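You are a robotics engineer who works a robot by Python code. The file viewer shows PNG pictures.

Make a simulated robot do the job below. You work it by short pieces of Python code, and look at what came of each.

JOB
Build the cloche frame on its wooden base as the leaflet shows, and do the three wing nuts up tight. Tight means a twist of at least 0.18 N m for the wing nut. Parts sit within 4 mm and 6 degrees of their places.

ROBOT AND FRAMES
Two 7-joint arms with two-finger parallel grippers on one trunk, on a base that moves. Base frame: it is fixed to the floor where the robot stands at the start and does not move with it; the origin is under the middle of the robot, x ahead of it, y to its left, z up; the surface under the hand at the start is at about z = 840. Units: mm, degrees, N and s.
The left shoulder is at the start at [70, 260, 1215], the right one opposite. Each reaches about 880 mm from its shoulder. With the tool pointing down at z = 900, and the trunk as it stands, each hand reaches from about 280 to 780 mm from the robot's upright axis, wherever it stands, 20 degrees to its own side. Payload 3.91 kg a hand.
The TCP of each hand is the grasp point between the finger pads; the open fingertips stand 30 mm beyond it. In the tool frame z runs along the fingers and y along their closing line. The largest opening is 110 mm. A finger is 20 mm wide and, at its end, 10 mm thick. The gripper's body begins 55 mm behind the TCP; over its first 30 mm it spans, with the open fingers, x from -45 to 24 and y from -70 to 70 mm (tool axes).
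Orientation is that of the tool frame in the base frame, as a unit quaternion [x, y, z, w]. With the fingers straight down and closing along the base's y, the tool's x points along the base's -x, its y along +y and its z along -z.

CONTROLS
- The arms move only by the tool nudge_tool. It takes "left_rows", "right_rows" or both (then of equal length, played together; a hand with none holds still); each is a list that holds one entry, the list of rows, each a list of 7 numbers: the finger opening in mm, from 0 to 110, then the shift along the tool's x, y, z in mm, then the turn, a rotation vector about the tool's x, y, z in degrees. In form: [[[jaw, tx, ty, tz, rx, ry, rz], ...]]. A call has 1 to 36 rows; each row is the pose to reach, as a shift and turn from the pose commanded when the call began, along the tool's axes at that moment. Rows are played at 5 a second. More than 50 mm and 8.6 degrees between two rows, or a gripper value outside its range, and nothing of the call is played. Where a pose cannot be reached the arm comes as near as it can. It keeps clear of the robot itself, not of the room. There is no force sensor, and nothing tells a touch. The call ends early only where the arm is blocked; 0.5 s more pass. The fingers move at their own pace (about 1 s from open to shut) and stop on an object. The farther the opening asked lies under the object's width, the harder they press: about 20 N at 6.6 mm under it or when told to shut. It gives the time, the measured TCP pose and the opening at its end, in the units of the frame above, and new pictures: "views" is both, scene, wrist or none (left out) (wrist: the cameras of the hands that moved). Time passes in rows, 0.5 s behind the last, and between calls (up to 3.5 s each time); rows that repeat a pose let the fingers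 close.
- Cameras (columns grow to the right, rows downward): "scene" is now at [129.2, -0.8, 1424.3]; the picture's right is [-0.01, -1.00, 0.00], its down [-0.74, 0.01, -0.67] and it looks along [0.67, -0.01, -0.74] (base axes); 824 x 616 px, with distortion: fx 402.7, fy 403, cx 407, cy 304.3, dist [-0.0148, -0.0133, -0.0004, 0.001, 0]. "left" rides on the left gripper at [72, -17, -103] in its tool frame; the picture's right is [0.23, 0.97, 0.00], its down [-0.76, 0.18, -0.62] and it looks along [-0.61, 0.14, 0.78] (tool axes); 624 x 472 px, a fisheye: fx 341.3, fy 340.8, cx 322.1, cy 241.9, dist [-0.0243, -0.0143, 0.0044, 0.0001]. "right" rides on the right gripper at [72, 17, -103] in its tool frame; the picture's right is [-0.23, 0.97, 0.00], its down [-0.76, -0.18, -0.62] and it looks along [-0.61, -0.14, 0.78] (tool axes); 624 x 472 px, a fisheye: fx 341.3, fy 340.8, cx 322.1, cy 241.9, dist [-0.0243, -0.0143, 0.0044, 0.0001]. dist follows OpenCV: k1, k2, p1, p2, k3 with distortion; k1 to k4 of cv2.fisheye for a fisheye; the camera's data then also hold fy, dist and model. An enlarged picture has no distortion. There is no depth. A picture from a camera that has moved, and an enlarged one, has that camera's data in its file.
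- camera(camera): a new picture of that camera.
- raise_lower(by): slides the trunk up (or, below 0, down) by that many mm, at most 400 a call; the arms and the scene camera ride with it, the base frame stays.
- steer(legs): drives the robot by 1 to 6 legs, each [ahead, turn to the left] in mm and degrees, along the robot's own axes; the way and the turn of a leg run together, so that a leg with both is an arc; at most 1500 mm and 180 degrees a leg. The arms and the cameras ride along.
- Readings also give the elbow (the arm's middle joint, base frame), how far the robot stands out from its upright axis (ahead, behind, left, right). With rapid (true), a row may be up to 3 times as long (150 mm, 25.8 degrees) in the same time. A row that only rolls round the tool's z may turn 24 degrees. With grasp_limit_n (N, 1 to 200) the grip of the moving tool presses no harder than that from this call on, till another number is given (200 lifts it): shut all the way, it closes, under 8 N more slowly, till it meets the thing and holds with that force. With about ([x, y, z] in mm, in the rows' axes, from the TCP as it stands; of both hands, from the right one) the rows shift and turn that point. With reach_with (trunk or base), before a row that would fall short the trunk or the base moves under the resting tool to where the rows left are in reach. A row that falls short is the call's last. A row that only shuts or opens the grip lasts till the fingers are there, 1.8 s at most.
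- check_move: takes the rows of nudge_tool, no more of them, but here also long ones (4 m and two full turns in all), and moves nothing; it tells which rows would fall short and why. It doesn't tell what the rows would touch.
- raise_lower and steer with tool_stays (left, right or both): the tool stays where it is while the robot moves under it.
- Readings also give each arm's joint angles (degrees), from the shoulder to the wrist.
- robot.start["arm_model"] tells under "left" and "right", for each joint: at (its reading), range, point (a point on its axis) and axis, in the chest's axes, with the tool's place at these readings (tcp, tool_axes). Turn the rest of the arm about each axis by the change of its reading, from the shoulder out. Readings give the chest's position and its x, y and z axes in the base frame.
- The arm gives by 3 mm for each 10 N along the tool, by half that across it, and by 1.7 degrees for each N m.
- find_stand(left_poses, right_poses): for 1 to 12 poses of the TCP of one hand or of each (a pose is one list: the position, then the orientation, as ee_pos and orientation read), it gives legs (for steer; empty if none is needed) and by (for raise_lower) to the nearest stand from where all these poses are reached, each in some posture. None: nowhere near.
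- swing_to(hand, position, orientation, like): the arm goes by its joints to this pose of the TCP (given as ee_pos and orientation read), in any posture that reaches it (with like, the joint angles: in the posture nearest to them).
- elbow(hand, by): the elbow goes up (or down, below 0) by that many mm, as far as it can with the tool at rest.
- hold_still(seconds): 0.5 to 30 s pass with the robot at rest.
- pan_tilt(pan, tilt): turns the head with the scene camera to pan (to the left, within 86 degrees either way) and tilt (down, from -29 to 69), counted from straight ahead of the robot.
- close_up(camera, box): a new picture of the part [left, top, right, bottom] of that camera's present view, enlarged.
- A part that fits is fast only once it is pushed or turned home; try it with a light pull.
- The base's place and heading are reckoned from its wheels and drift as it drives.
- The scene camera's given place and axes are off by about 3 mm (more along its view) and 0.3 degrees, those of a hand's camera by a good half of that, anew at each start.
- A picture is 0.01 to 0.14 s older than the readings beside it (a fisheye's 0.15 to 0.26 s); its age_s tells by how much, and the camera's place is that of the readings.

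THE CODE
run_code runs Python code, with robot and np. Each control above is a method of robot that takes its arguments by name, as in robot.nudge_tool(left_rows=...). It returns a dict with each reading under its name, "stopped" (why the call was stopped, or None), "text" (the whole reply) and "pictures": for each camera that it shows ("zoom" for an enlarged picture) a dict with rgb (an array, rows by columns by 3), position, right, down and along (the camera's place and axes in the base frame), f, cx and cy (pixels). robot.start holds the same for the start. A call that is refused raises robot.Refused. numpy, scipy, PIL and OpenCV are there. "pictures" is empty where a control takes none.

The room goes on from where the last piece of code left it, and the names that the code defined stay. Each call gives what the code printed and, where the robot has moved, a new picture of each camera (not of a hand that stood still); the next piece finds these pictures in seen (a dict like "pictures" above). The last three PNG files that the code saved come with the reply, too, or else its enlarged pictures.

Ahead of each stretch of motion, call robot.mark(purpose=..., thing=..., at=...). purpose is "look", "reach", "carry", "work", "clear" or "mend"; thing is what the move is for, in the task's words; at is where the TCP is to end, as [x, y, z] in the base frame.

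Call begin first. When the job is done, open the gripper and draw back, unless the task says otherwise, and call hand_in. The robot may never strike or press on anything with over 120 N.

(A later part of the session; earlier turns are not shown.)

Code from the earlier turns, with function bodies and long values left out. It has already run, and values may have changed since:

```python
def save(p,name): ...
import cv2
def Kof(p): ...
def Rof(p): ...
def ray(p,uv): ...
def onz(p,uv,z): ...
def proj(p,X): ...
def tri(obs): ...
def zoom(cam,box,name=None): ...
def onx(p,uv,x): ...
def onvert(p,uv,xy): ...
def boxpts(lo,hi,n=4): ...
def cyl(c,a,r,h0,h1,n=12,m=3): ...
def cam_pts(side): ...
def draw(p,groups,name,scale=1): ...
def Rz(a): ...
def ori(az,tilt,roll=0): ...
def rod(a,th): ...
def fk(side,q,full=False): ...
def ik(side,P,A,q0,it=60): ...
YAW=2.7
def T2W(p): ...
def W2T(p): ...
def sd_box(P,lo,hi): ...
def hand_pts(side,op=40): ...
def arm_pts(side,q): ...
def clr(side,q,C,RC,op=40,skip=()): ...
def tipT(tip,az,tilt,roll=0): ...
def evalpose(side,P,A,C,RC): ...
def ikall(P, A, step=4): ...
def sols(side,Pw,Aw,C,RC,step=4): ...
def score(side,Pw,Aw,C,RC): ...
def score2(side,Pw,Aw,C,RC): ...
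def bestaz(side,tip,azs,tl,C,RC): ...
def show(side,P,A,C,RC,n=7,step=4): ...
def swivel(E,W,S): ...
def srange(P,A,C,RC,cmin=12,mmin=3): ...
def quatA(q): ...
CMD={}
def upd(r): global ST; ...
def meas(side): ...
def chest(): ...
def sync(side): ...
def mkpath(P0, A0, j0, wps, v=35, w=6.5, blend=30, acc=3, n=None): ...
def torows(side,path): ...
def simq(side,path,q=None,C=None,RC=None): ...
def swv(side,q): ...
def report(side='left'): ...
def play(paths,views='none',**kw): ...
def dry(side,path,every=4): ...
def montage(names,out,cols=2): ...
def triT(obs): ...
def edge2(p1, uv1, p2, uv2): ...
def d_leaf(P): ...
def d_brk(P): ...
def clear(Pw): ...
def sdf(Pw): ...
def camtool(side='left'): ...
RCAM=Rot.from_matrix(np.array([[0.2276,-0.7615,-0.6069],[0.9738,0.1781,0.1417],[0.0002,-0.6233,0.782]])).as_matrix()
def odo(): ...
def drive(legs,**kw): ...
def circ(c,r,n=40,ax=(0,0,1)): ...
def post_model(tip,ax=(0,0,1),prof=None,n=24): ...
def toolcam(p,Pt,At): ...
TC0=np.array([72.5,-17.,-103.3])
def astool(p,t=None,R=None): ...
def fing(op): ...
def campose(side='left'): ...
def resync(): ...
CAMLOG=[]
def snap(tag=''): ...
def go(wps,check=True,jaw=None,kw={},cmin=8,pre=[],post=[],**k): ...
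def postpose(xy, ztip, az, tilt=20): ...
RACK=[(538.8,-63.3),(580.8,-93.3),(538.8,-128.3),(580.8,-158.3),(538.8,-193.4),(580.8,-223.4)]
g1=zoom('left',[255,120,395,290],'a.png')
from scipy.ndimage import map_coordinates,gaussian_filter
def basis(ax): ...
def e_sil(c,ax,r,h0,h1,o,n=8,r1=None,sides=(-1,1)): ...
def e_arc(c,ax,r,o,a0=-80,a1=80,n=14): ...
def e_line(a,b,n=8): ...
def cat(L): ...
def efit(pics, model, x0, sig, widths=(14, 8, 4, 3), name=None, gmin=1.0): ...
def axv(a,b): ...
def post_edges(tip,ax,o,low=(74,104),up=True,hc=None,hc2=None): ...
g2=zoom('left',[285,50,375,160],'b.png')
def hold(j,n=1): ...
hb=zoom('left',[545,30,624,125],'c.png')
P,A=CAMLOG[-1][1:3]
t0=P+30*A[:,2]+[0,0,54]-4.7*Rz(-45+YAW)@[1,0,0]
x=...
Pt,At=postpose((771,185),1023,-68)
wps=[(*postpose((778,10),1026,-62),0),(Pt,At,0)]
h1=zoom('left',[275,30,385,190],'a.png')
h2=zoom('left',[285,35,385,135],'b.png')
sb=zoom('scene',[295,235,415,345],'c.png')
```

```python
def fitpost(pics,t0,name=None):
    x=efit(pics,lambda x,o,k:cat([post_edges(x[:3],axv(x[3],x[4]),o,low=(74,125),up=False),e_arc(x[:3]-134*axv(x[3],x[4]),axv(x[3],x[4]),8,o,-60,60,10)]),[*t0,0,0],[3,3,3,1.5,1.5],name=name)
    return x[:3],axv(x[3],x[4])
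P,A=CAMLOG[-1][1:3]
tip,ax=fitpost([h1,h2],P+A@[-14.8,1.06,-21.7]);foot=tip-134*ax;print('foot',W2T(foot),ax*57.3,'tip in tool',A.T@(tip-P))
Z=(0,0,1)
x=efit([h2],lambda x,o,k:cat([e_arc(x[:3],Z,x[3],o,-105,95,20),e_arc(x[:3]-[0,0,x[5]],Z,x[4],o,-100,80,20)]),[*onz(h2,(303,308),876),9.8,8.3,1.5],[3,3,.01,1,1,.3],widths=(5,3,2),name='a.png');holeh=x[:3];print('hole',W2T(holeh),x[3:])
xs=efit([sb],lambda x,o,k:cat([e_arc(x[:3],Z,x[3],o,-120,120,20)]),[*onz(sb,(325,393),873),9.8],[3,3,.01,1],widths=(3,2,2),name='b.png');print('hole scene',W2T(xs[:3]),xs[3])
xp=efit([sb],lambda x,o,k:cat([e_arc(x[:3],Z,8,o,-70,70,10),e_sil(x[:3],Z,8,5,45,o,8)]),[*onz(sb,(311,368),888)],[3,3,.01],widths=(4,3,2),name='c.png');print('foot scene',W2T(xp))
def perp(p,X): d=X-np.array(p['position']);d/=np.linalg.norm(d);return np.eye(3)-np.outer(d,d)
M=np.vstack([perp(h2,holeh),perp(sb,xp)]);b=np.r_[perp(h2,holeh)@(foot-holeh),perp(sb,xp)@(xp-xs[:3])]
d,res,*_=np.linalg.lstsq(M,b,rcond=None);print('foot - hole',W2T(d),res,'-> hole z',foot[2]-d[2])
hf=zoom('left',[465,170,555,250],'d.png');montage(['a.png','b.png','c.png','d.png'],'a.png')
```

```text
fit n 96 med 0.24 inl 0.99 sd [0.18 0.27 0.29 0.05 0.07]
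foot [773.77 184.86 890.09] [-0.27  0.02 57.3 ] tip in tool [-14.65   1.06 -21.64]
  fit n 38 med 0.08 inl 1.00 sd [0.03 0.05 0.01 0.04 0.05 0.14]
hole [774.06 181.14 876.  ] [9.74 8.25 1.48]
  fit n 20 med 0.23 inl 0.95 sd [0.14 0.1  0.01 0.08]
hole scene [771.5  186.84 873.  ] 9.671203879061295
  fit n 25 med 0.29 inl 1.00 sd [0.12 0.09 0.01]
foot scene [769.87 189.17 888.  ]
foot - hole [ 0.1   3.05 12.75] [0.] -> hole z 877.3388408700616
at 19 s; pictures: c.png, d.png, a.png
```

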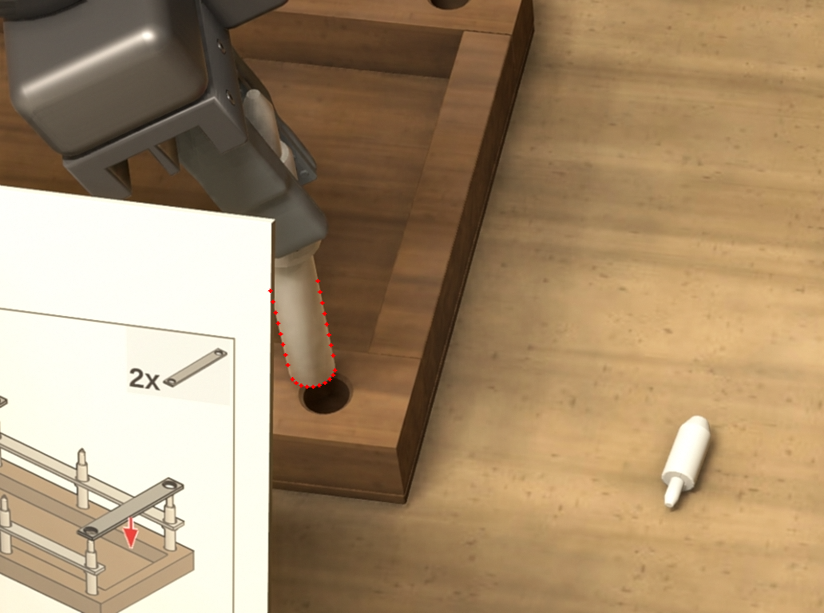

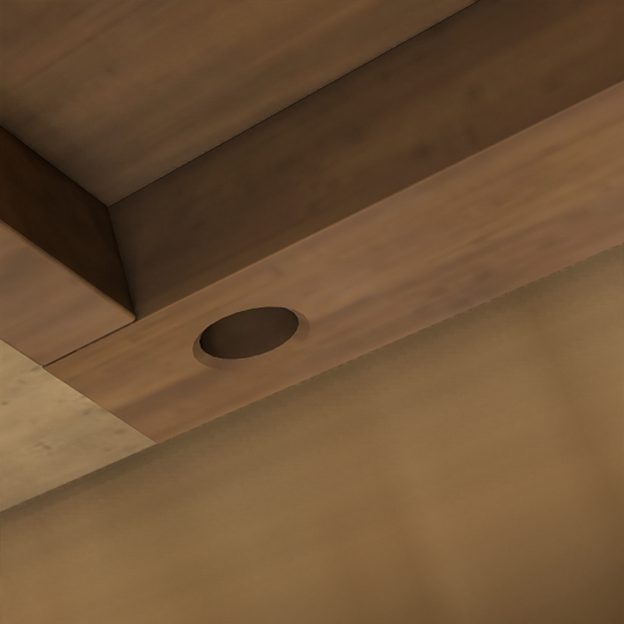

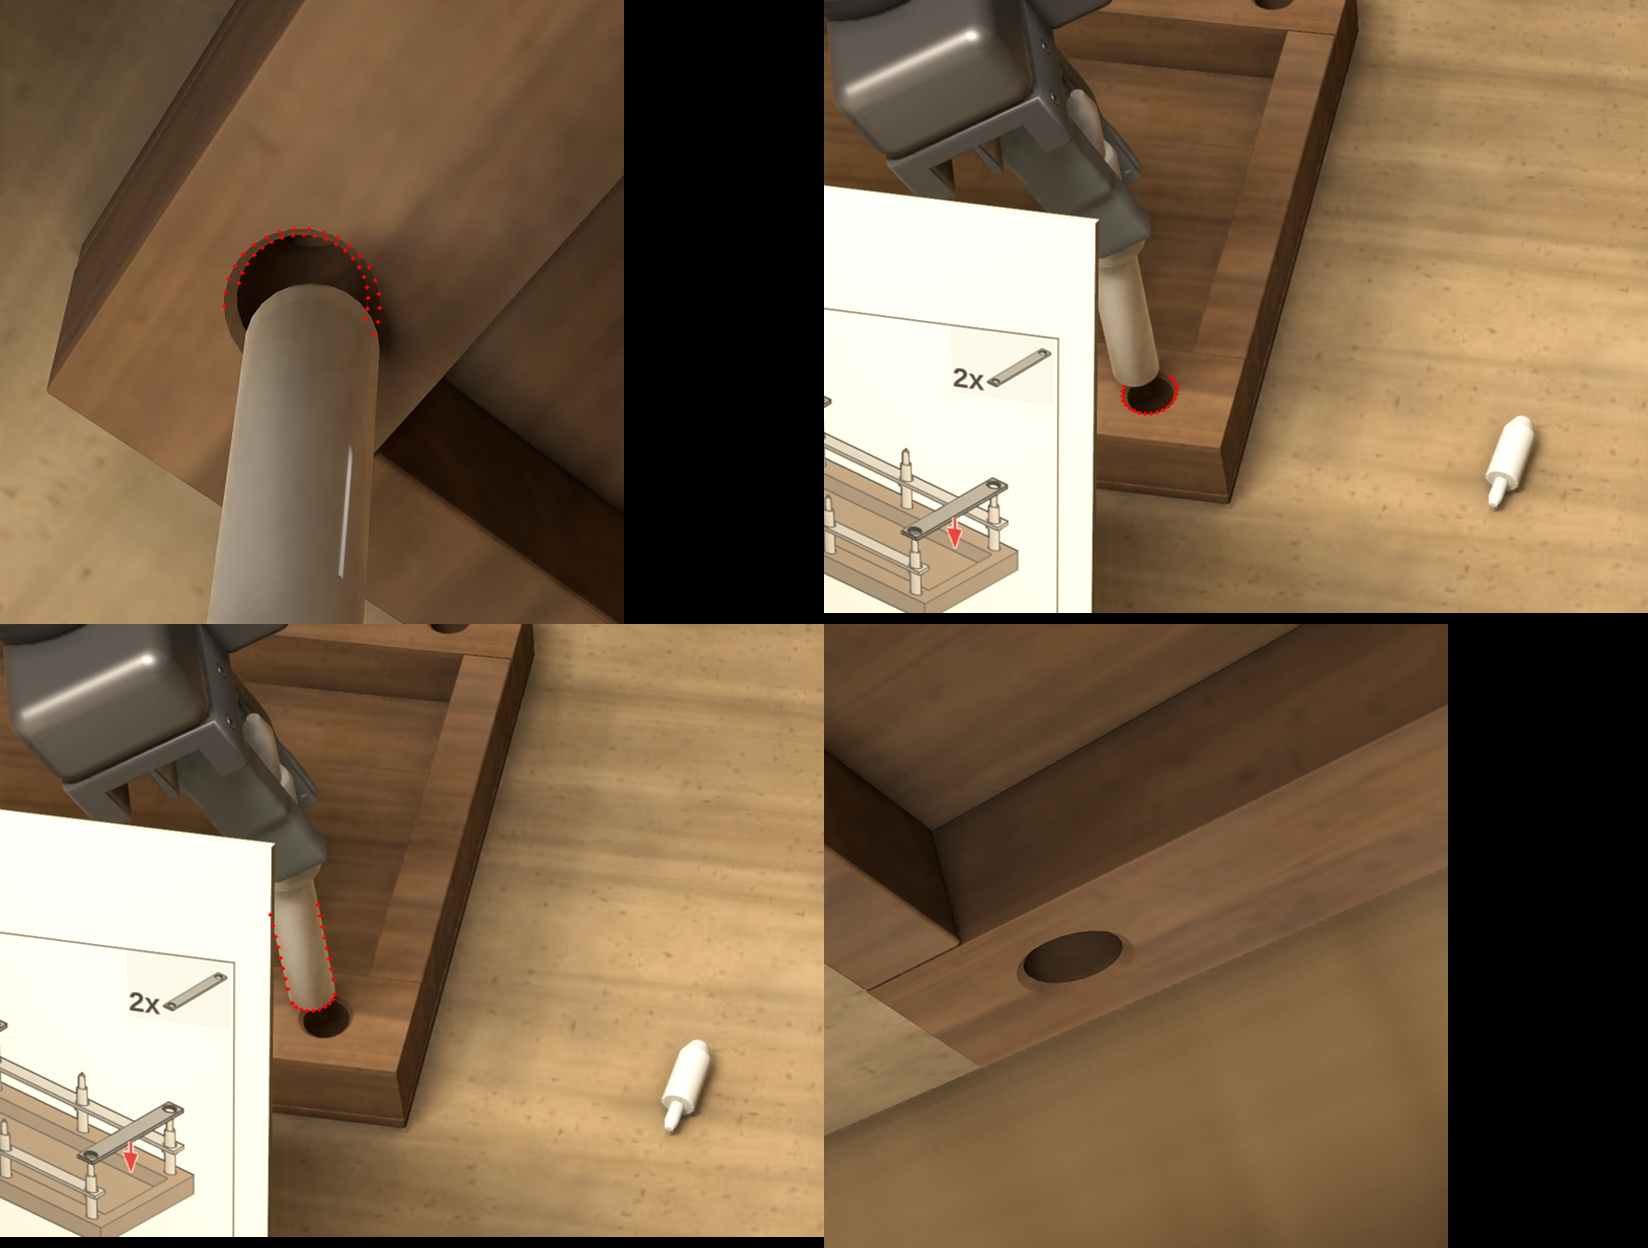

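```python
def shift(dT): P,A=CMD['left'];return P+T2W(dT),A
P,A=CMD['left']
robot.mark(purpose='carry',thing='first post',at=(P+[0,-3,-40]).round().tolist())
r=go([(*shift([-0.1,-3.05,-6]),0),(*shift([-0.1,-3.05,-23]),0)],v=5,blend=2);p=snap('h2')
def postcheck(name='a.png',guess=None):
    global h1,h2,tip,ax
    h1=zoom('left',[275,40,385,195]);h2=zoom('left',[285,50,385,150],name);P,A=CAMLOG[-1][1:3]
    x=efit([h1,h2],lambda x,o,k:post_edges(x[:3],axv(x[3],x[4]),o,low=(74,100),up=False),[*(P+A@(TIPT if guess is None else guess)),0,0],[1,1,3,1.5,1.5],widths=(20,10,4,3))
    tip,ax=x[:3],axv(x[3],x[4]);print('tip',W2T(tip),'tilt',x[3:],'in tool',A.T@(tip-P))
    X=h2['position'];c=tip-ax*(tip[2]-877.3)
    x=efit([h2],lambda x,o,k:e_arc(x[:3],Z,9.7,o,-100,100,24),c,[3,3,1.5],widths=(8,4,3));print('hole',W2T(x),'tip above hole',tip[2]-x[2],'axis-hole',W2T(tip-ax*(tip[2]-x[2])-x))
TIPT=np.array([-14.7,1.06,-21.65])
postcheck();sb=zoom('scene',[295,235,415,345],'c.png')
```

```text
7 rows; sim end [  99.   43. -123.   99.  -42.    4.   85.] sw34 min (35.0, 'w5', 'shelf') every row is in reach
t 20.7 left tipT [774.21 177.26 946.43] err [ 1.53 -0.26  0.41] [-0.06, -0.09, -0.23] open 15.3 q [99.1, 43.4, -122.9, 99.2, -42.7, 4.3, 85.0] sw 34 clr (47.9, 'w5', 'lamp') cz 1301.7 stopped None
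cam-cmd [0.37 0.23 0.6 ] [-0.08 -0.05 -0.07] cam-meas [-1.16  0.49  0.19] [-0.02  0.05  0.15]
  fit n 89 med 0.22 inl 0.92 sd [0.33 0.48 0.29 0.22 0.31]
tip [772.86 181.36 999.96] tilt [ 0.04 -0.19] in tool [-15.11   1.18 -21.27]
  fit n 18 med 0.66 inl 0.61 sd [0.33 0.44 0.92]
hole [772.85 181.32 877.25] tip above hole 122.7102369619505 axis-hole [-0.05  0.46  0.  ]
at 21 s; pictures: scene, left, a.png, c.png
```

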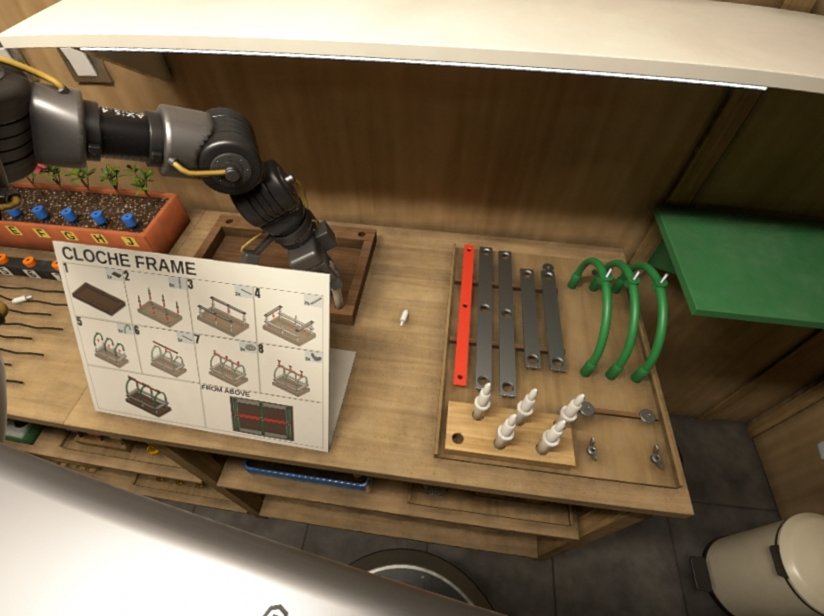

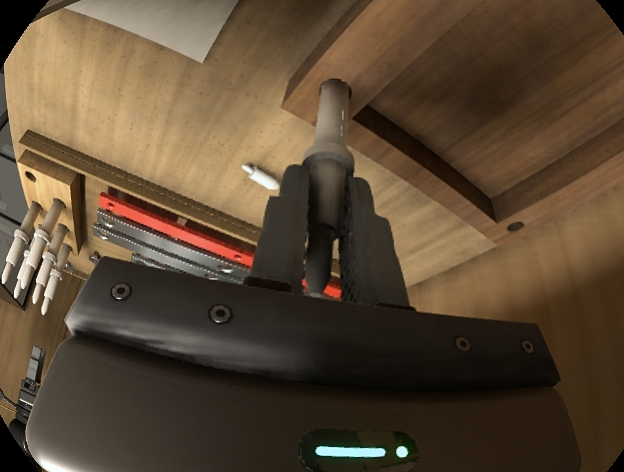

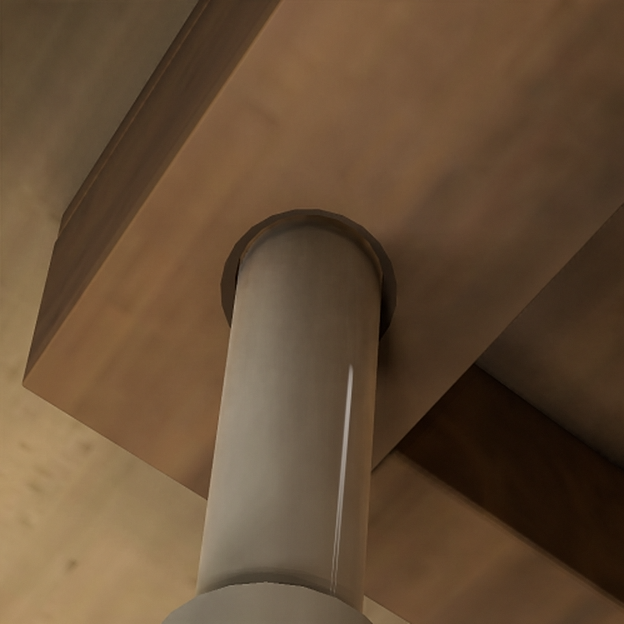

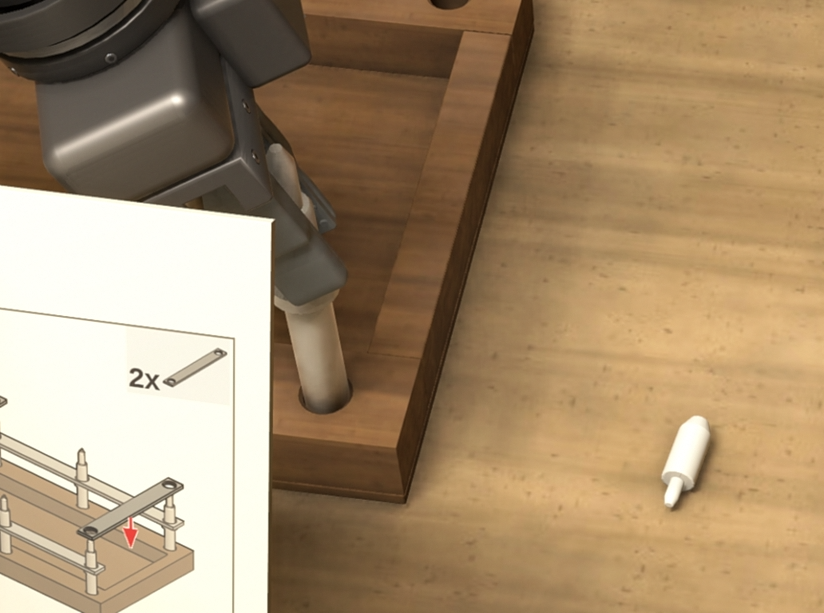

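```python
robot.mark(purpose='work',thing='first post',at=(CMD['left'][0]+[0,0,-20]).round().tolist())
r=go([(*shift([0,0,-20]),0)],v=4,blend=1);p=snap('h3');postcheck()
```

```text
7 rows; sim end [  97.   43. -123.   98.  -41.    3.   84.] sw34 min (40.2, 'w6', 'leaf') every row is in reach
t 22.4 left tipT [774.6  177.04 927.73] err [ 1.92 -0.48  1.71] [-0.06, -0.09, -0.23] open 15.3 q [96.6, 43.0, -122.9, 97.7, -41.3, 3.4, 83.8] sw 34 clr (41.7, 'w6', 'leaf') cz 1301.4 stopped None
cam-cmd [0.71 0.12 1.75] [ 0.03 -0.16 -0.21] cam-meas [-1.21  0.59  0.05] [ 0.09 -0.07  0.02]
  fit n 87 med 0.23 inl 0.97 sd [0.33 0.48 0.28 0.22 0.32]
tip [773.1  181.12 981.16] tilt [-0.04 -0.4 ] in tool [-15.18   1.13 -21.3 ]
  fit n 18 med 0.68 inl 0.56 sd [0.28 0.43 0.77]
hole [773.08 181.98 876.69] tip above hole 104.46778372235701 axis-hole [ 0.12 -0.13  0.  ]
at 22 s; pictures: scene, left, a.png
```

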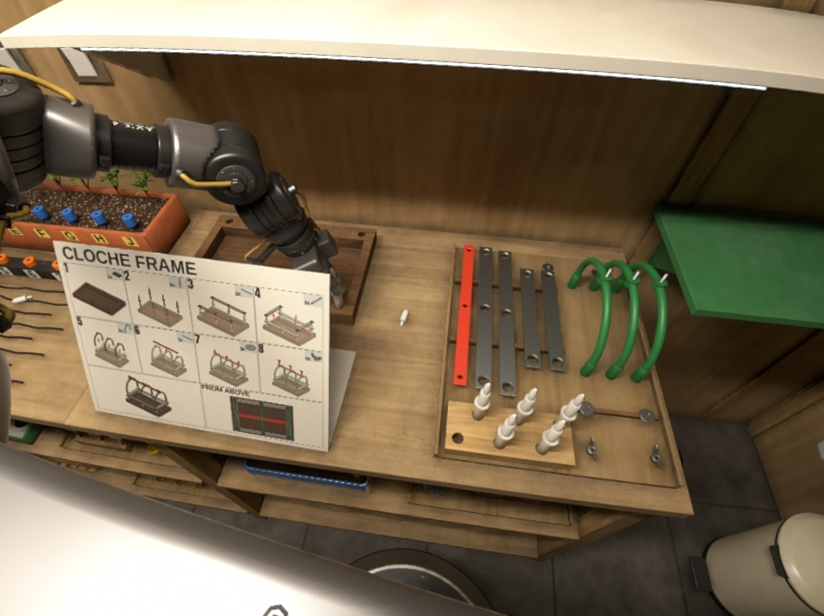

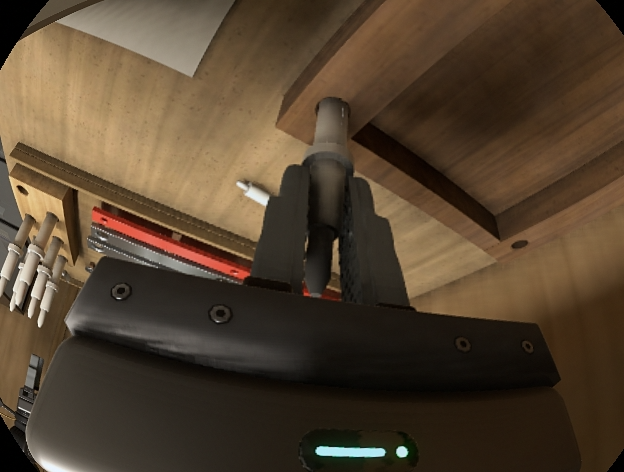

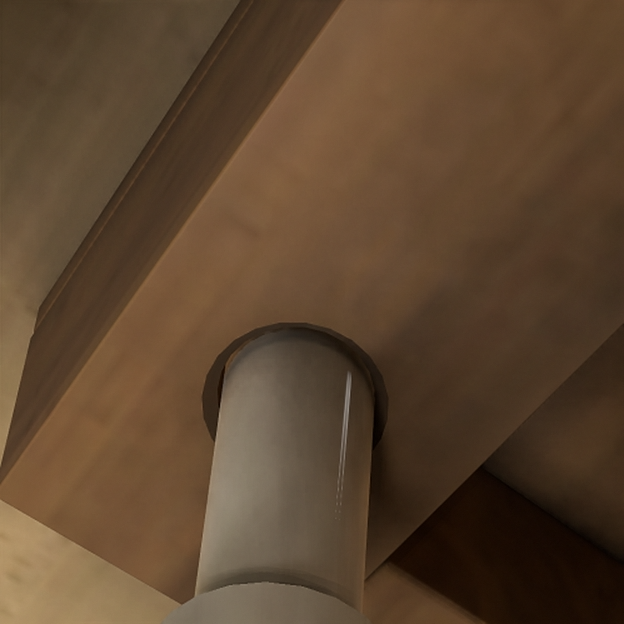

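```python
prev=h2
r=go([(*shift([0,0,-6]),0)],v=3,blend=1,post=[0]);p=snap('h4');postcheck()
def flow(p0,p1,box):
    a=cv2.cvtColor(p0['rgb'],cv2.COLOR_RGB2GRAY).astype(np.float32);b=cv2.cvtColor(p1['rgb'],cv2.COLOR_RGB2GRAY).astype(np.float32)
    l,t,r_,bt=box;m=cv2.matchTemplate(b,a[t:bt,l:r_],cv2.TM_CCOEFF_NORMED);_,v,_,(x,y)=cv2.minMaxLoc(m)
    def sub(f0,f1,f2):return 0.5*(f0-f2)/(f0-2*f1+f2)
    dx=sub(*m[y,x-1:x+2]) if 0<x<m.shape[1]-1 else 0;dy=sub(*m[y-1:y+2,x]) if 0<y<m.shape[0]-1 else 0
    return np.array([x+dx-l,y+dy-t]),round(v,2)
print('hole shift px',flow(prev,h2,(190,305,400,400)),'collar',flow(prev,h2,(180,560,350,610)),'px/mm',proj(h2,tip-[0,0,104])-proj(h2,tip-[0,0,105]))
```

```text
5 rows; sim end [  96.   43. -123.   97.  -41.    3.   83.] sw34 min (39.2, 'w6', 'leaf') every row is in reach
t 23.5 left tipT [773.86 176.82 928.14] err [ 1.   -0.73  8.11] [-0.0, -0.38, -0.02] open 15.3 q [96.3, 43.0, -122.8, 97.5, -41.1, 3.2, 83.6] sw 34 clr (39.4, 'w6', 'leaf') cz 1301.0 stopped None
cam-cmd [ 0.37 -0.51  8.41] [-0.13 -0.37 -0.05] cam-meas [-0.63  0.22  0.3 ] [-0.13  0.01 -0.04]
  fit n 87 med 0.21 inl 0.99 sd [0.34 0.49 0.3  0.22 0.32]
tip [772.63 180.7  982.09] tilt [-0.14 -0.48] in tool [-15.13   1.12 -21.58]
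  fit n 19 med 0.77 inl 0.53 sd [0.24 0.35 0.63]
hole [772.65 181.9  876.98] tip above hole 105.11207088424067 axis-hole [ 0.27 -0.34  0.  ]
hole shift px (array([ 2.13, -6.92], dtype=float32), 0.98) collar (array([ 0.55, -1.48], dtype=float32), 0.98) px/mm [-0.56  6.17]
at 24 s; pictures: scene, a.png
```

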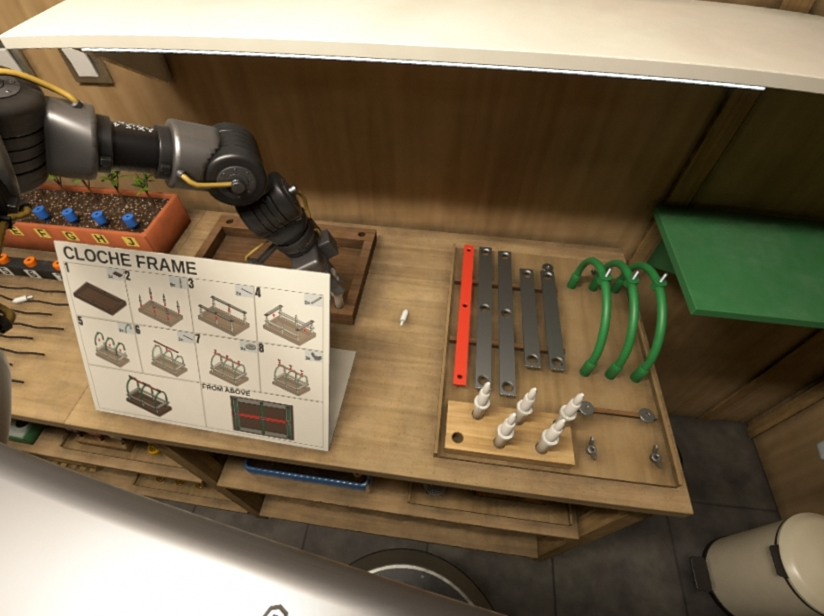

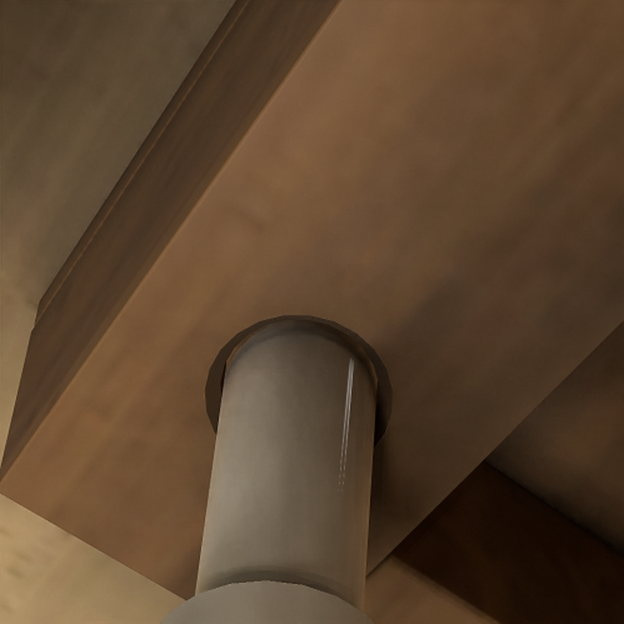

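```python
seat=h2
r=go([(*shift([0,0,10.5]),0)],v=4,blend=1,post=[0]);p=snap('h5');postcheck()
print('hole shift px',flow(prev,h2,(190,305,400,400)),'collar',flow(prev,h2,(180,560,350,610)),'corner',flow(prev,h2,(10,280,90,360)))
```

```text
6 rows; sim end [  97.   43. -123.   98.  -42.    4.   84.] sw34 min (39.2, 'w6', 'leaf') every row is in reach
t 24.9 left tipT [773.23 176.67 932.34] err [ 0.5  -0.81  1.81] [-0.12, -0.19, -0.22] open 15.3 q [96.8, 43.2, -122.5, 98.2, -41.8, 3.2, 83.9] sw 34 clr (41.5, 'w6', 'leaf') cz 1300.4 stopped None
cam-cmd [ 0.54 -0.25 -0.06] [ 0.01 -0.22 -0.16] cam-meas [ 0.04  0.56 -1.87] [ 0.13 -0.03  0.06]
  fit n 89 med 0.23 inl 0.98 sd [0.32 0.46 0.27 0.21 0.31]
tip [772.95 180.84 984.06] tilt [ 0.02 -0.67] in tool [-15.2    1.18 -21.51]
  fit n 24 med 0.20 inl 1.00 sd [0.15 0.22 0.41]
hole [773.14 182.32 876.54] tip above hole 107.51430637625117 axis-hole [-0.17 -0.22  0.01]
hole shift px (array([  4.04, -14.29], dtype=float32), 0.95) collar (array([ 1.44, -1.38], dtype=float32), 0.95) corner (array([  7.04, -12.9 ], dtype=float32), 1.0)
at 25 s; pictures: scene, a.png
```

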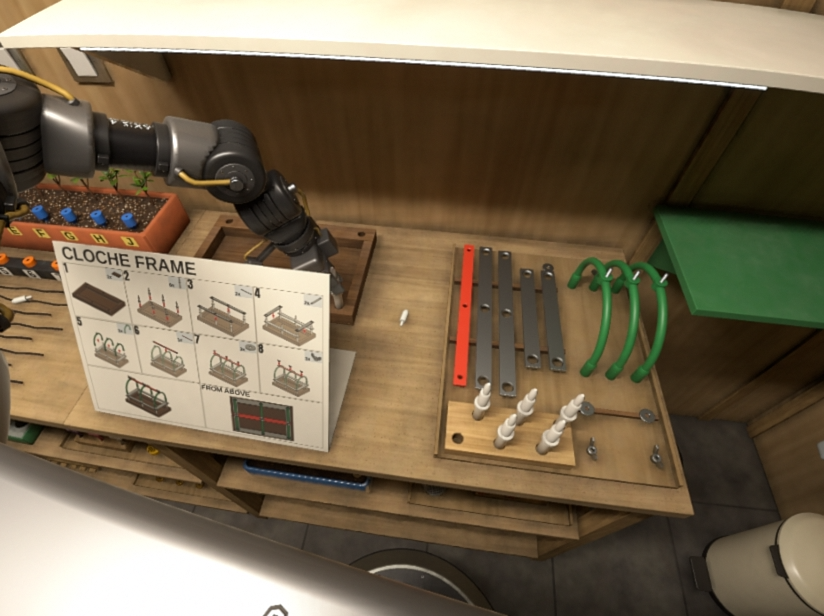

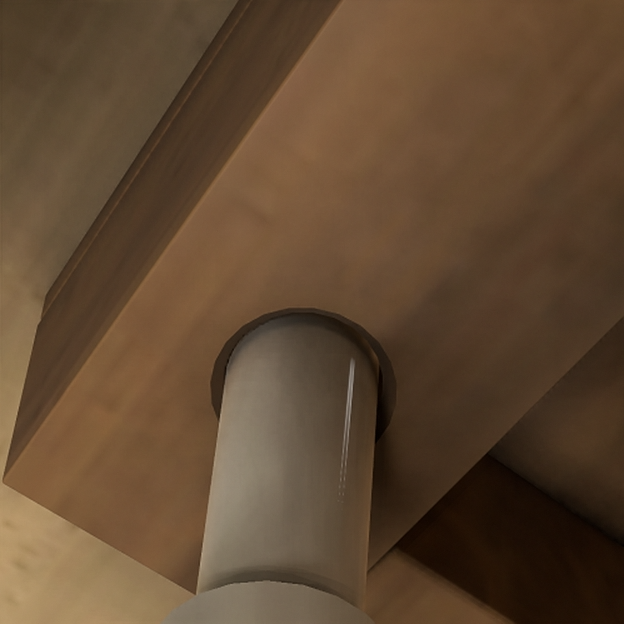

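```python
zt=zoom('left',[285,35,385,135]);p1=[c for c in CAMLOG if c[0]=='h1'][0][-1]
for k in('position','right','down','along'):zt[k]=p1[k]
o=np.array(zt['position']);hc=o+(holeh-o)*(877.3-o[2])/(holeh[2]-o[2])
for uv in[(312,247),(296,245),(328,246)]:
    d=ray(zt,uv);a=d[:2]@d[:2];b=2*(o-hc)[:2]@d[:2];c=(o-hc)[:2]@(o-hc)[:2]-8.2**2;t=(-b+np.sqrt(b*b-4*a*c))/(2*a);print('depth',877.3-(o+t*d)[2])
c=onz(zt,(48,391),877.3);print('corner',W2T(c),'bottom',onvert(zt,(80,248),c),onvert(zt,(78,262),c))
print('rack: hole top z',)
x=efit([g2],lambda x,o,k:e_arc(np.r_[T2W([541.2,-64.8,0])[:2]+x[:2],x[2]],Z,x[3],o,-95,95,24),[0,0,874,9.5],[1,.05,5,1],widths=(8,4,3));print(x)
c=onz(g2,(179,147),x[2]);print(c,onvert(g2,(204,23),c))
w=zoom('left',[0,120,130,330],'a.png')
```

```text
depth 28.585245488642272
depth 28.433080965465706
depth 28.380350118077786
corner [753.49 152.54 877.3 ] bottom [745.3  187.81 843.14] [745.46 187.87 846.64]
rack: hole top z
  fit n 23 med 0.42 inl 0.87 sd [0.03 0.05 0.13 0.04]
[ -0.22  -0.   874.3    9.41]
[524.26 -21.36 874.3 ] [524.37 -21.36 849.68]
at 25 s; pictures: a.png
```

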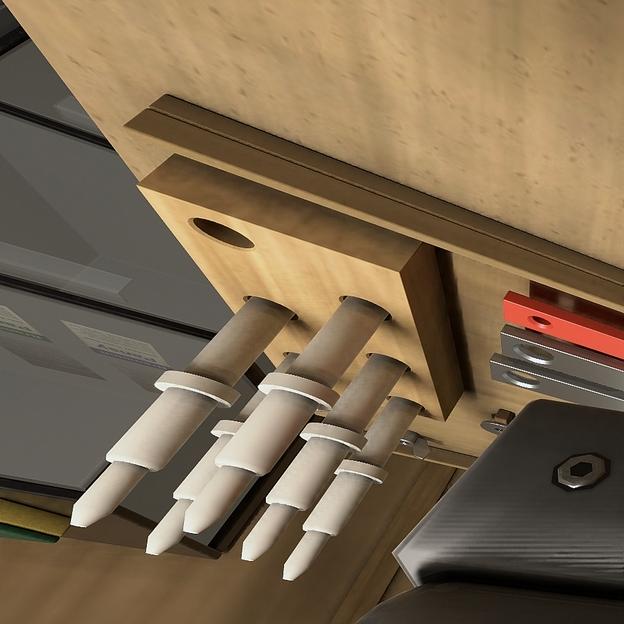

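```python
x=efit([hf],lambda x,o,k:e_arc(x[:3],Z,9.7,o,-180,170,30),onz(hf,(251,337),877.3),[3,3,.01],widths=(4,3,2));print('farR',W2T(x),'nearR',W2T(hc))
def postpose(xy,ztip,az,tilt=20):
    h=57.4-10*np.sin(np.radians(tilt));d=(h-41)*np.tan(np.radians(tilt))
    return tipT([xy[0]+d*np.cos(np.radians(az)),xy[1]+d*np.sin(np.radians(az)),ztip-h],az,tilt)
HOLE={'NR':(773,181.5),'FR':(984,181),'FM':(984.5,341),'FL':(985,501),'NM':(773.5,341.5),'NL':(774,501.5)}
P0,A0=CMD['left']
def plan(start,wps,jaw,**k): return mkpath(start[0],start[1],jaw,wps,**k)
def azv(az,d,z=0): return np.array([d*np.cos(np.radians(az)),d*np.sin(np.radians(az)),z])
def back_near(az=-68): return [(*shift(azv(az,55,22)),36,0.8),(*postpose((775,0),1025,-62,24),38)]
def to_rack(i,tl,az=-90):
    P,A=postpose(np.array(RACK[i])+[-1.2,0],984,az,tl);Ph=P+T2W(azv(az,-45,30))
    return [(*postpose((660,-10),1040,-75,(tl+24)/2),38),(Ph,A,38),(P,A,36,0.6)]
pa=plan(CMD['left'],back_near()+to_rack(1,32),36,v=32,w=6,blend=18);dry('left',pa,3)
def carry_far(i,h,az,tl=32,via=(-45,-15)):
    P,A=postpose(np.array(RACK[i])+[-1.2,0],984,-90,tl)
    w=[(P+[0,0,46],A,0,0.7),(*postpose((620,-30),1032,-75,tl),0),(*postpose((790,-20),1020,via[0],tl),0),(*postpose((915,120),1020,via[1],tl),0)]
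    if h!='FR':w+=[(*postpose((925,HOLE[h][1]-70),1020,az,tl),0)]
    return w+[(*postpose(HOLE[h],1020,az,tl),0)]
for h,az in(('FR',0),('FM',10),('FL',25)):
    pb=plan(pa[-1][1:],carry_far(1,h,az),0,v=32,w=6,blend=25);pc=plan(pb[-1][1:],[(*postpose(HOLE[h],970,az,32),0)],0);o=simq('left',pa+pb+pc)[len(pa):]
    print(h,len(pb));
    for x in o[::3]+[o[-1]]:print('   ',x[0].round(),'e%.1f'%x[1],x[2])
```

```text
fit n 26 med 0.24 inl 0.96 sd [0.07 0.04 0.01]
farR [983.8 178.5 877.3] nearR [773.67 181.8  877.3 ]
   0 [  97.   42. -122.   98.  -42.    4.   85.] e0.0 sw34 (45.3, 'w6', 'leaf')
   3 [  98.   34. -119.   95.  -44.    4.   92.] e0.0 sw33 (32.4, 'w5', 'lamp')
   6 [  97.   25. -115.   96.  -45.   -3.  106.] e0.0 sw30 (36.9, 'w5', 'shelf')
   9 [  97.   27. -113.  113.  -44.  -10.  108.] e0.0 sw27 (7.2, 'cam', 'leaf')
   12 [  93.   25. -113.  123.  -40.  -17.  102.] e0.0 sw25 (26.2, 'cam', 'leaf')
   15 [  88.   18. -113.  120.  -37.  -20.   97.] e0.0 sw22 (58.1, 'cam', 'leaf')
   17 [  87.   16. -113.  117.  -37.  -20.   97.] e0.0 sw22 (58.2, 'fore', 'leaf')
  min (5.6, 'cam', 'leaf') | every row is in reach
FR 21
    [  88.   16. -113.  118.  -37.  -20.   98.] e0.0 (64.4, 'fore', 'leaf')
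    [  93.   20. -111.  123.  -40.  -20.  106.] e0.0 (60.9, 'cam', 'leaf')
    [  94.   26. -112.  120.  -41.  -22.  114.] e0.0 (25.3, 'cam', 'leaf')
    [  93.   24. -112.  105.  -42.  -21.  121.] e0.0 (46.7, 'w6', 'leaf')
    [  93.   26. -112.   95.  -44.  -20.  127.] e0.0 (46.9, 'w5', 'lamp')
    [  93.   28. -112.   84.  -46.  -18.  132.] e0.0 (35.3, 'w5', 'lamp')
    [  91.   25. -112.   66.  -48.  -13.  134.] e0.0 (22.6, 'fore', 'lamp')
    [  90.   23. -113.   58.  -47.  -11.  134.] e0.0 (27.2, 'fore', 'lamp')
    [  85.   22. -114.   54.  -43.  -11.  133.] e0.0 (40.6, 'fing', 'wall')
    [  85.   22. -114.   54.  -43.  -11.  133.] e0.0 (40.6, 'fing', 'wall')
FM 25
    [  88.   16. -113.  118.  -37.  -20.   98.] e0.0 (64.6, 'fore', 'leaf')
    [  93.   20. -111.  123.  -40.  -20.  106.] e0.0 (59.2, 'cam', 'leaf')
    [  94.   26. -112.  119.  -41.  -22.  114.] e0.0 (24.0, 'cam', 'leaf')
    [  93.   24. -112.  103.  -42.  -20.  122.] e0.0 (48.8, 'w6', 'leaf')
    [  93.   26. -112.   94.  -44.  -19.  128.] e0.0 (43.8, 'w5', 'lamp')
    [  93.   28. -112.   82.  -46.  -17.  132.] e0.0 (35.0, 'w5', 'lamp')
    [  93.   34. -112.   81.  -50.  -20.  141.] e0.0 (32.8, 'w5', 'lamp')
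    [  92.   38. -113.   72.  -50.  -17.  141.] e0.0 (26.7, 'fore', 'lamp')
    [  91.   36. -114.   56.  -46.   -7.  131.] e0.0 (22.9, 'fore', 'lamp')
    [  86.   34. -115.   52.  -41.   -7.  130.] e0.0 (38.3, 'fing', 'wall')
    [  85.   34. -115.   51.  -41.   -7.  130.] e0.0 (38.2, 'fing', 'wall')
FL 30
    [  88.   16. -113.  118.  -37.  -20.   98.] e0.0 (64.6, 'fore', 'leaf')
    [  93.   20. -111.  123.  -40.  -20.  106.] e0.0 (59.4, 'cam', 'leaf')
    [  94.   26. -112.  119.  -41.  -22.  114.] e0.0 (24.1, 'cam', 'leaf')
    [  93.   24. -112.  104.  -42.  -20.  122.] e0.0 (48.6, 'w6', 'leaf')
    [  93.   26. -112.   94.  -44.  -19.  128.] e0.0 (44.1, 'w5', 'lamp')
    [  93.   28. -112.   83.  -46.  -17.  132.] e0.0 (35.1, 'w5', 'lamp')
    [  93.   35. -113.   82.  -48.  -19.  138.] e0.0 (33.6, 'w5', 'lamp')
    [  93.   42. -113.   80.  -50.  -20.  141.] e0.0 (31.8, 'w5', 'lamp')
    [  93.   47. -114.   73.  -51.  -18.  143.] e0.0 (30.2, 'w5', 'lamp')
    [  90.   42. -116.   47.  -47.   -4.  133.] e0.0 (29.7, 'fore', 'lamp')
    [  86.   37. -118.   30.  -44.    5.  128.] e0.0 (30.5, 'body', 'wall')
    [  80.   32. -119.   20.  -39.   10.  128.] e0.0 (30.5, 'body', 'wall')
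    [  80.   32. -119.   20.  -39.   10.  128.] e0.0 (30.5, 'body', 'wall')
at 25 s; pictures: scene
```

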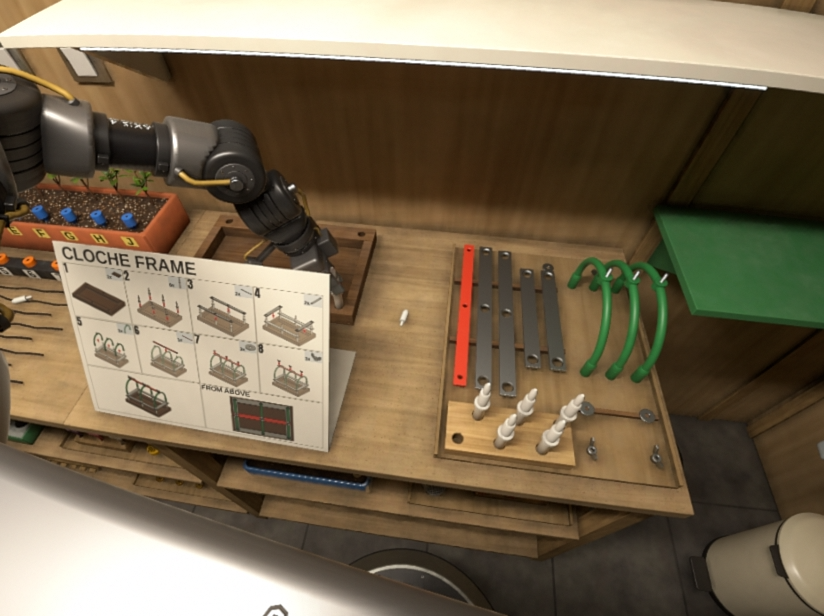

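```python
HOLE={'NR':(773.5,181.5),'FR':(983.6,179),'FM':(985.5,339),'FL':(987.5,499),'NM':(775.4,341.5),'NL':(777.3,501.5)}
POSTS={('r',i):RACK[i] for i in range(1,6)};POSTS['NR']=HOLE['NR'];IGN=set();EXTRA={}
_clear0=clear
def clear(Pw):
    o=_clear0(Pw);P=W2T(Pw)
    for k,xy in POSTS.items():
        if k in IGN:continue
        d=np.hypot(P[:,0]-xy[0],P[:,1]-xy[1]);o['post%s'%(k,)]=float(np.minimum(np.hypot(np.maximum(d-5,0),np.maximum(P[:,2]-985,0)),np.hypot(np.maximum(d-8,0),np.maximum(P[:,2]-959,0))).min())
    for k,f in EXTRA.items():
        if k not in IGN:o[k]=float(f(P).min())
    return o
def hand_pts(side,op=40):
    op=max(op,10);f=[]
    for s in(-1,1):
        f+=[boxpts([-10,min(s*op/2,s*(op/2+10)),5],[10,max(s*op/2,s*(op/2+10)),30],3),boxpts([-11,min(s*op/2,s*(op/2+17)),-55],[11,max(s*op/2,s*(op/2+17)),5],4)]
    return dict(fing=np.vstack(f),body=np.vstack([boxpts([-20,-60,-105],[24,60,-55],7),boxpts([-45,-22,-125],[-20,22,-80],3)]),cam=boxpts([-16,-16,-32],[16,16,0],4)@RCAM.T+TC0,fl=cyl([0,0,0],[0,0,1],38,-160,-105))
def to_rack(i,tl,az=-90):
    P,A=postpose(np.array(RACK[i])+[-1.2,0],984,az,tl);Ph=P+T2W(azv(az,-38,22))
    return [(*postpose((665,min(-45,RACK[i][1]+50)),1038,-80,(tl+24)/2),38),(Ph,A,38),(P,A,36,0.6)]
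robot.mark(purpose='work',thing='first post',at=(CMD['left'][0]+[0,0,-4]).round().tolist())
r=go([(*shift([0,0,-4]),0)],v=4,blend=1,check=False)
robot.mark(purpose='clear',thing='first post',at=CMD['left'][0].round().tolist())
r=play({'left':hold(36)})
IGN={'NR',('r',1)}
wps=[(*shift(azv(-68,55,22)),36,0.8),(*postpose((780,-10),1025,-64,24),38)]+to_rack(1,32)
robot.mark(purpose='reach',thing='second post',at=wps[-1][0].round().tolist())
r=go(wps,v=32,w=6,blend=18);p=snap('g2')
def graspcheck(i,name='a.png'):
    global g1
    g1=zoom('left',[255,100,395,280]);P,A=CAMLOG[-1][1:3]
    x=efit([g1],lambda x,o,k:post_edges(x[:3],axv(x[3],x[4]),o,low=(74,100)),[*T2W([RACK[i][0]+1,RACK[i][1]-1,985]),0,0],[4,4,3,.5,.5],widths=(24,14,8,4,3),name=name)
    g=A.T@(x[:3]-[0,0,41]-P);print('post',W2T(x[:3]),x[3:],'grip point in tool',g,'collar below tip corner',(P+A@[9.2,0,29])[2]-(x[2]-60));return g
g=graspcheck(1)
```

```text
t 25.5 left tipT [774.44 176.86 928.28] err [ 1.61 -0.56  1.71] [-0.26, -0.37, -0.1] open 15.3 q [96.4, 43.4, -122.4, 98.2, -41.3, 2.8, 83.7] sw 33 clr (0.0, 'fing', 'postNR') cz 1300.5 stopped None
t 26.3 left tipT [773.21 177.29 927.77] err [ 0.53 -0.11  1.21] [-0.34, -0.03, -0.0] open 36.0 q [96.2, 43.2, -122.4, 97.8, -41.4, 3.2, 83.7] sw 34 clr (8.5, 'fing', 'postNR') cz 1300.4 stopped None
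18 rows; sim end [  87.   16. -114.  117.  -36.  -20.   97.] sw22 min (15.4, 'fing', "post('r', 2)") every row is in reach
t 30.4 left tipT [ 579.89 -100.48  930.94] err [ 0.36 -0.27 -0.94] [0.07, 0.22, 0.1] open 36.0 q [87.2, 16.1, -114.0, 117.1, -36.2, -20.0, 97.1] sw 22 clr (14.7, 'fing', "post('r', 2)") cz 1301.8 stopped None
cam-cmd [-0.17  0.46 -1.4 ] [0.19 0.27 0.11] cam-meas [-0.53  0.73 -0.46] [0.11 0.05 0.  ]
  fit n 87 med 0.24 inl 0.93 sd [0.08 0.36 0.16 0.06 0.29]
post [581.7  -94.64 983.57] [-0.01 -0.13] grip point in tool [-2.11  2.31 17.03] collar below tip corner 2.8740231964212626
at 30 s; pictures: scene, left, a.png
```

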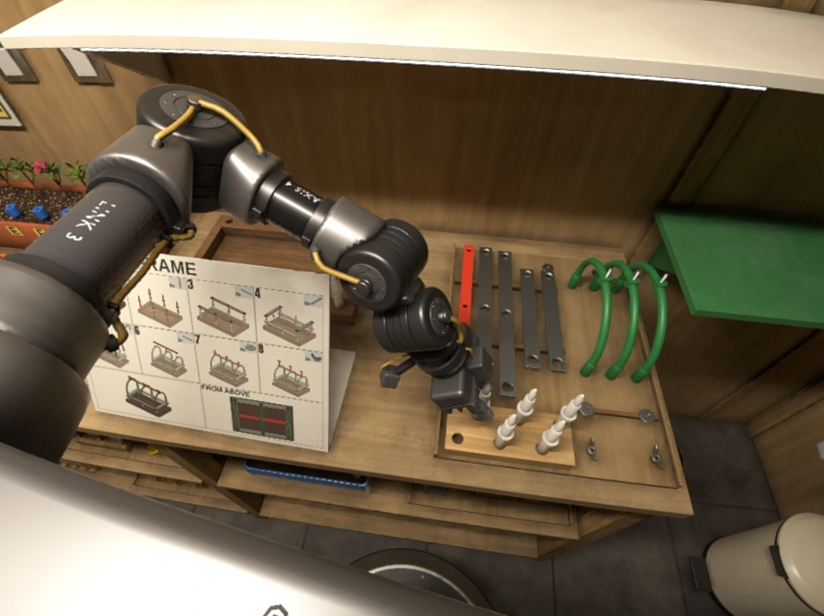

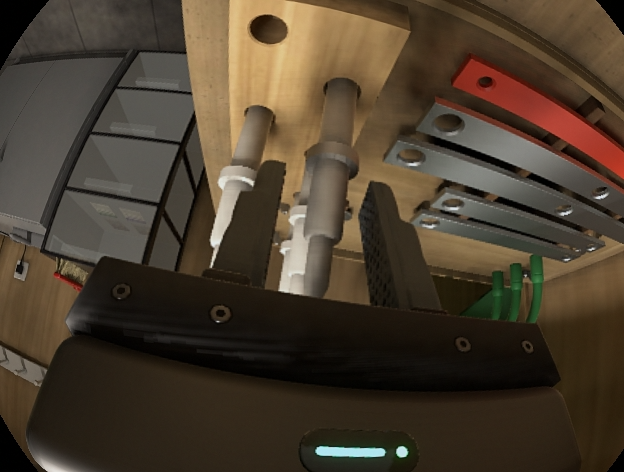

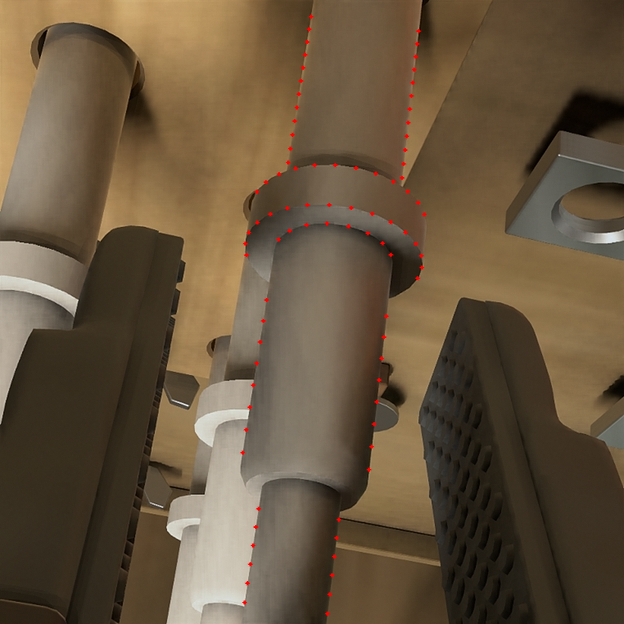

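```python
def grip_carry(i,h,az,tl,name):
    global TIPT
    P,A=CAMLOG[-1][1:3];TIPT=g+A.T@[0,0,41];TIPT[1]=1.1
    play({'left':hold(0)});POSTS.pop(('r',i));P,A=CMD['left'];y1=min(-42,RACK[i][1]+45)
    w=[(P+[0,0,46],A,0,0.7),(*postpose((max(RACK[i][0]+20,585),RACK[i][1]+42),1034,-85,tl),0)] if RACK[i][0]<560 else [(P+[0,0,46],A,0,0.7)]
    w+=[(*postpose((665,y1),1034,-75,tl),0)]
    if h[0]=='F':
        w+=[(*postpose((795,-25),1022,-48,tl),0),(*postpose((915,105),1020,-20,tl),0)]
        if h!='FR':w+=[(*postpose((915,HOLE[h][1]-70),1022,az,tl),0)]
    else:
        w+=[(*postpose((795,-10),1024,-62,tl),0),(*postpose((845,120),1022,-60,tl),0),(*postpose((845,HOLE[h][1]-60),1022,az,tl),0)]
    w+=[(*postpose(HOLE[h],1020,az,tl),0)]
    robot.mark(purpose='carry',thing=name,at=w[-1][0].round().tolist())
    go(w,v=33,w=6.2,blend=22);snap('hov')
def hovercheck(h):
    global h1,h2,dd,TIPT
    P,A,p=CAMLOG[-1][1],CAMLOG[-1][2],CAMLOG[-1][-1];t0=P+A@TIPT;u=proj(p,t0-[0,0,140]);c=proj(p,t0-[0,0,60])
    h1=zoom('left',[u[0]-60,max(0,u[1]-30),u[0]+50,c[1]+30]);h2=zoom('left',[u[0]-50,max(0,u[1]-40),u[0]+50,max(0,u[1]-40)+100])
    tip,ax=fitpost([h1,h2],t0,'f%d.png');foot=tip-134*ax;TIPT=A.T@(tip-P);print('foot',W2T(foot),ax[:2]*57.3,'tip in tool',TIPT)
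    best=None
    for dx in(-4,0,4):
      for dy in(-4,0,4):
        import io,contextlib
        with contextlib.redirect_stdout(io.StringIO()): x=efit([h2],holem,T2W([HOLE[h][0]+dx,HOLE[h][1]+dy,877]),[5,5,.01],widths=(12,6,3))
        s=escore(h2,holem(x,np.array(h2['position']),0))
        if best is None or s>best[0]:best=(s,x)
    x=efit([h2],holem,best[1],[5,5,.01],widths=(3,2));xs=efit([h2],holem,x,[8,8,8],widths=(3,2),name='f1.png')
    dd=W2T(foot-x);print('hole',W2T(x),'by size',W2T(xs),'foot-hole',dd,'by size',W2T(foot-xs));montage(['f0.png','f1.png'],'a.png');return dd,W2T(foot-xs)
def holem(x,o,k): return cat([e_arc(x[:3],Z,9.68,o,-95,95,20),e_arc(x[:3]-[0,0,1.5],Z,8.2,o,-95,-45,5),e_arc(x[:3]-[0,0,1.5],Z,8.2,o,45,95,5)])
def escore(p,XT):
    X,T=XT;im=gaussian_filter(np.sqrt(p['rgb'].astype(float))*16,(0.9,0.9,0));uv=proj(p,X);t=proj(p,X+T*.1)-uv;t/=np.linalg.norm(t,axis=1)[:,None];n=np.c_[-t[:,1],t[:,0]]
    f=lambda Q:np.stack([map_coordinates(im[...,c],[Q[:,1],Q[:,0]],order=1,mode='nearest') for c in range(3)],-1)
    return np.minimum(np.linalg.norm(f(uv+n)-f(uv-n),axis=1),10).mean()
grip_carry(1,'FR',0,32,'second post');d1,d2=hovercheck('FR')
```

```text
t 31.2 left tipT [ 580.28 -100.79  930.64] err [ 0.74 -0.59 -1.24] [0.07, 0.22, 0.1] open 14.9 q [87.1, 16.0, -114.0, 117.0, -36.2, -20.0, 97.1] sw 22 clr (21.4, 'fing', "post('r', 2)") cz 1301.8 stopped None
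20 rows; sim end [  90.   23. -112.   58.  -48.  -11.  134.] sw35 min (21.1, 'fore', 'lamp') every row is in reach
t 35.6 left tipT [991.7  180.39 967.27] err [ 1.14  1.33 -0.64] [0.01, -0.05, 0.16] open 14.8 q [90.3, 23.4, -112.4, 58.1, -48.1, -10.8, 134.4] sw 35 clr (21.9, 'fore', 'lamp') cz 1301.2 stopped None
cam-cmd [ 1.22  1.01 -1.33] [-0.02 -0.05  0.12] cam-meas [ 0.08 -0.32 -0.69] [-0.04 -0.   -0.04]
  fit n 95 med 0.04 inl 0.99 sd [0.39 0.1  0.23 0.1  0.04]
foot [985.93 181.29 886.66] [-0.48 -0.12] tip in tool [-22.79   1.02 -19.53]
  fit n 30 med 0.34 inl 1.00 sd [0.03 0.03 0.01]
  fit n 30 med 0.13 inl 1.00 sd [0.33 0.07 0.49]
hole [983.42 183.91 877.  ] by size [984.32 184.06 875.66] foot-hole [ 2.51 -2.62  9.66] by size [ 1.6  -2.77 11.  ]
at 36 s; pictures: scene, left, f0.png, f1.png, a.png
```

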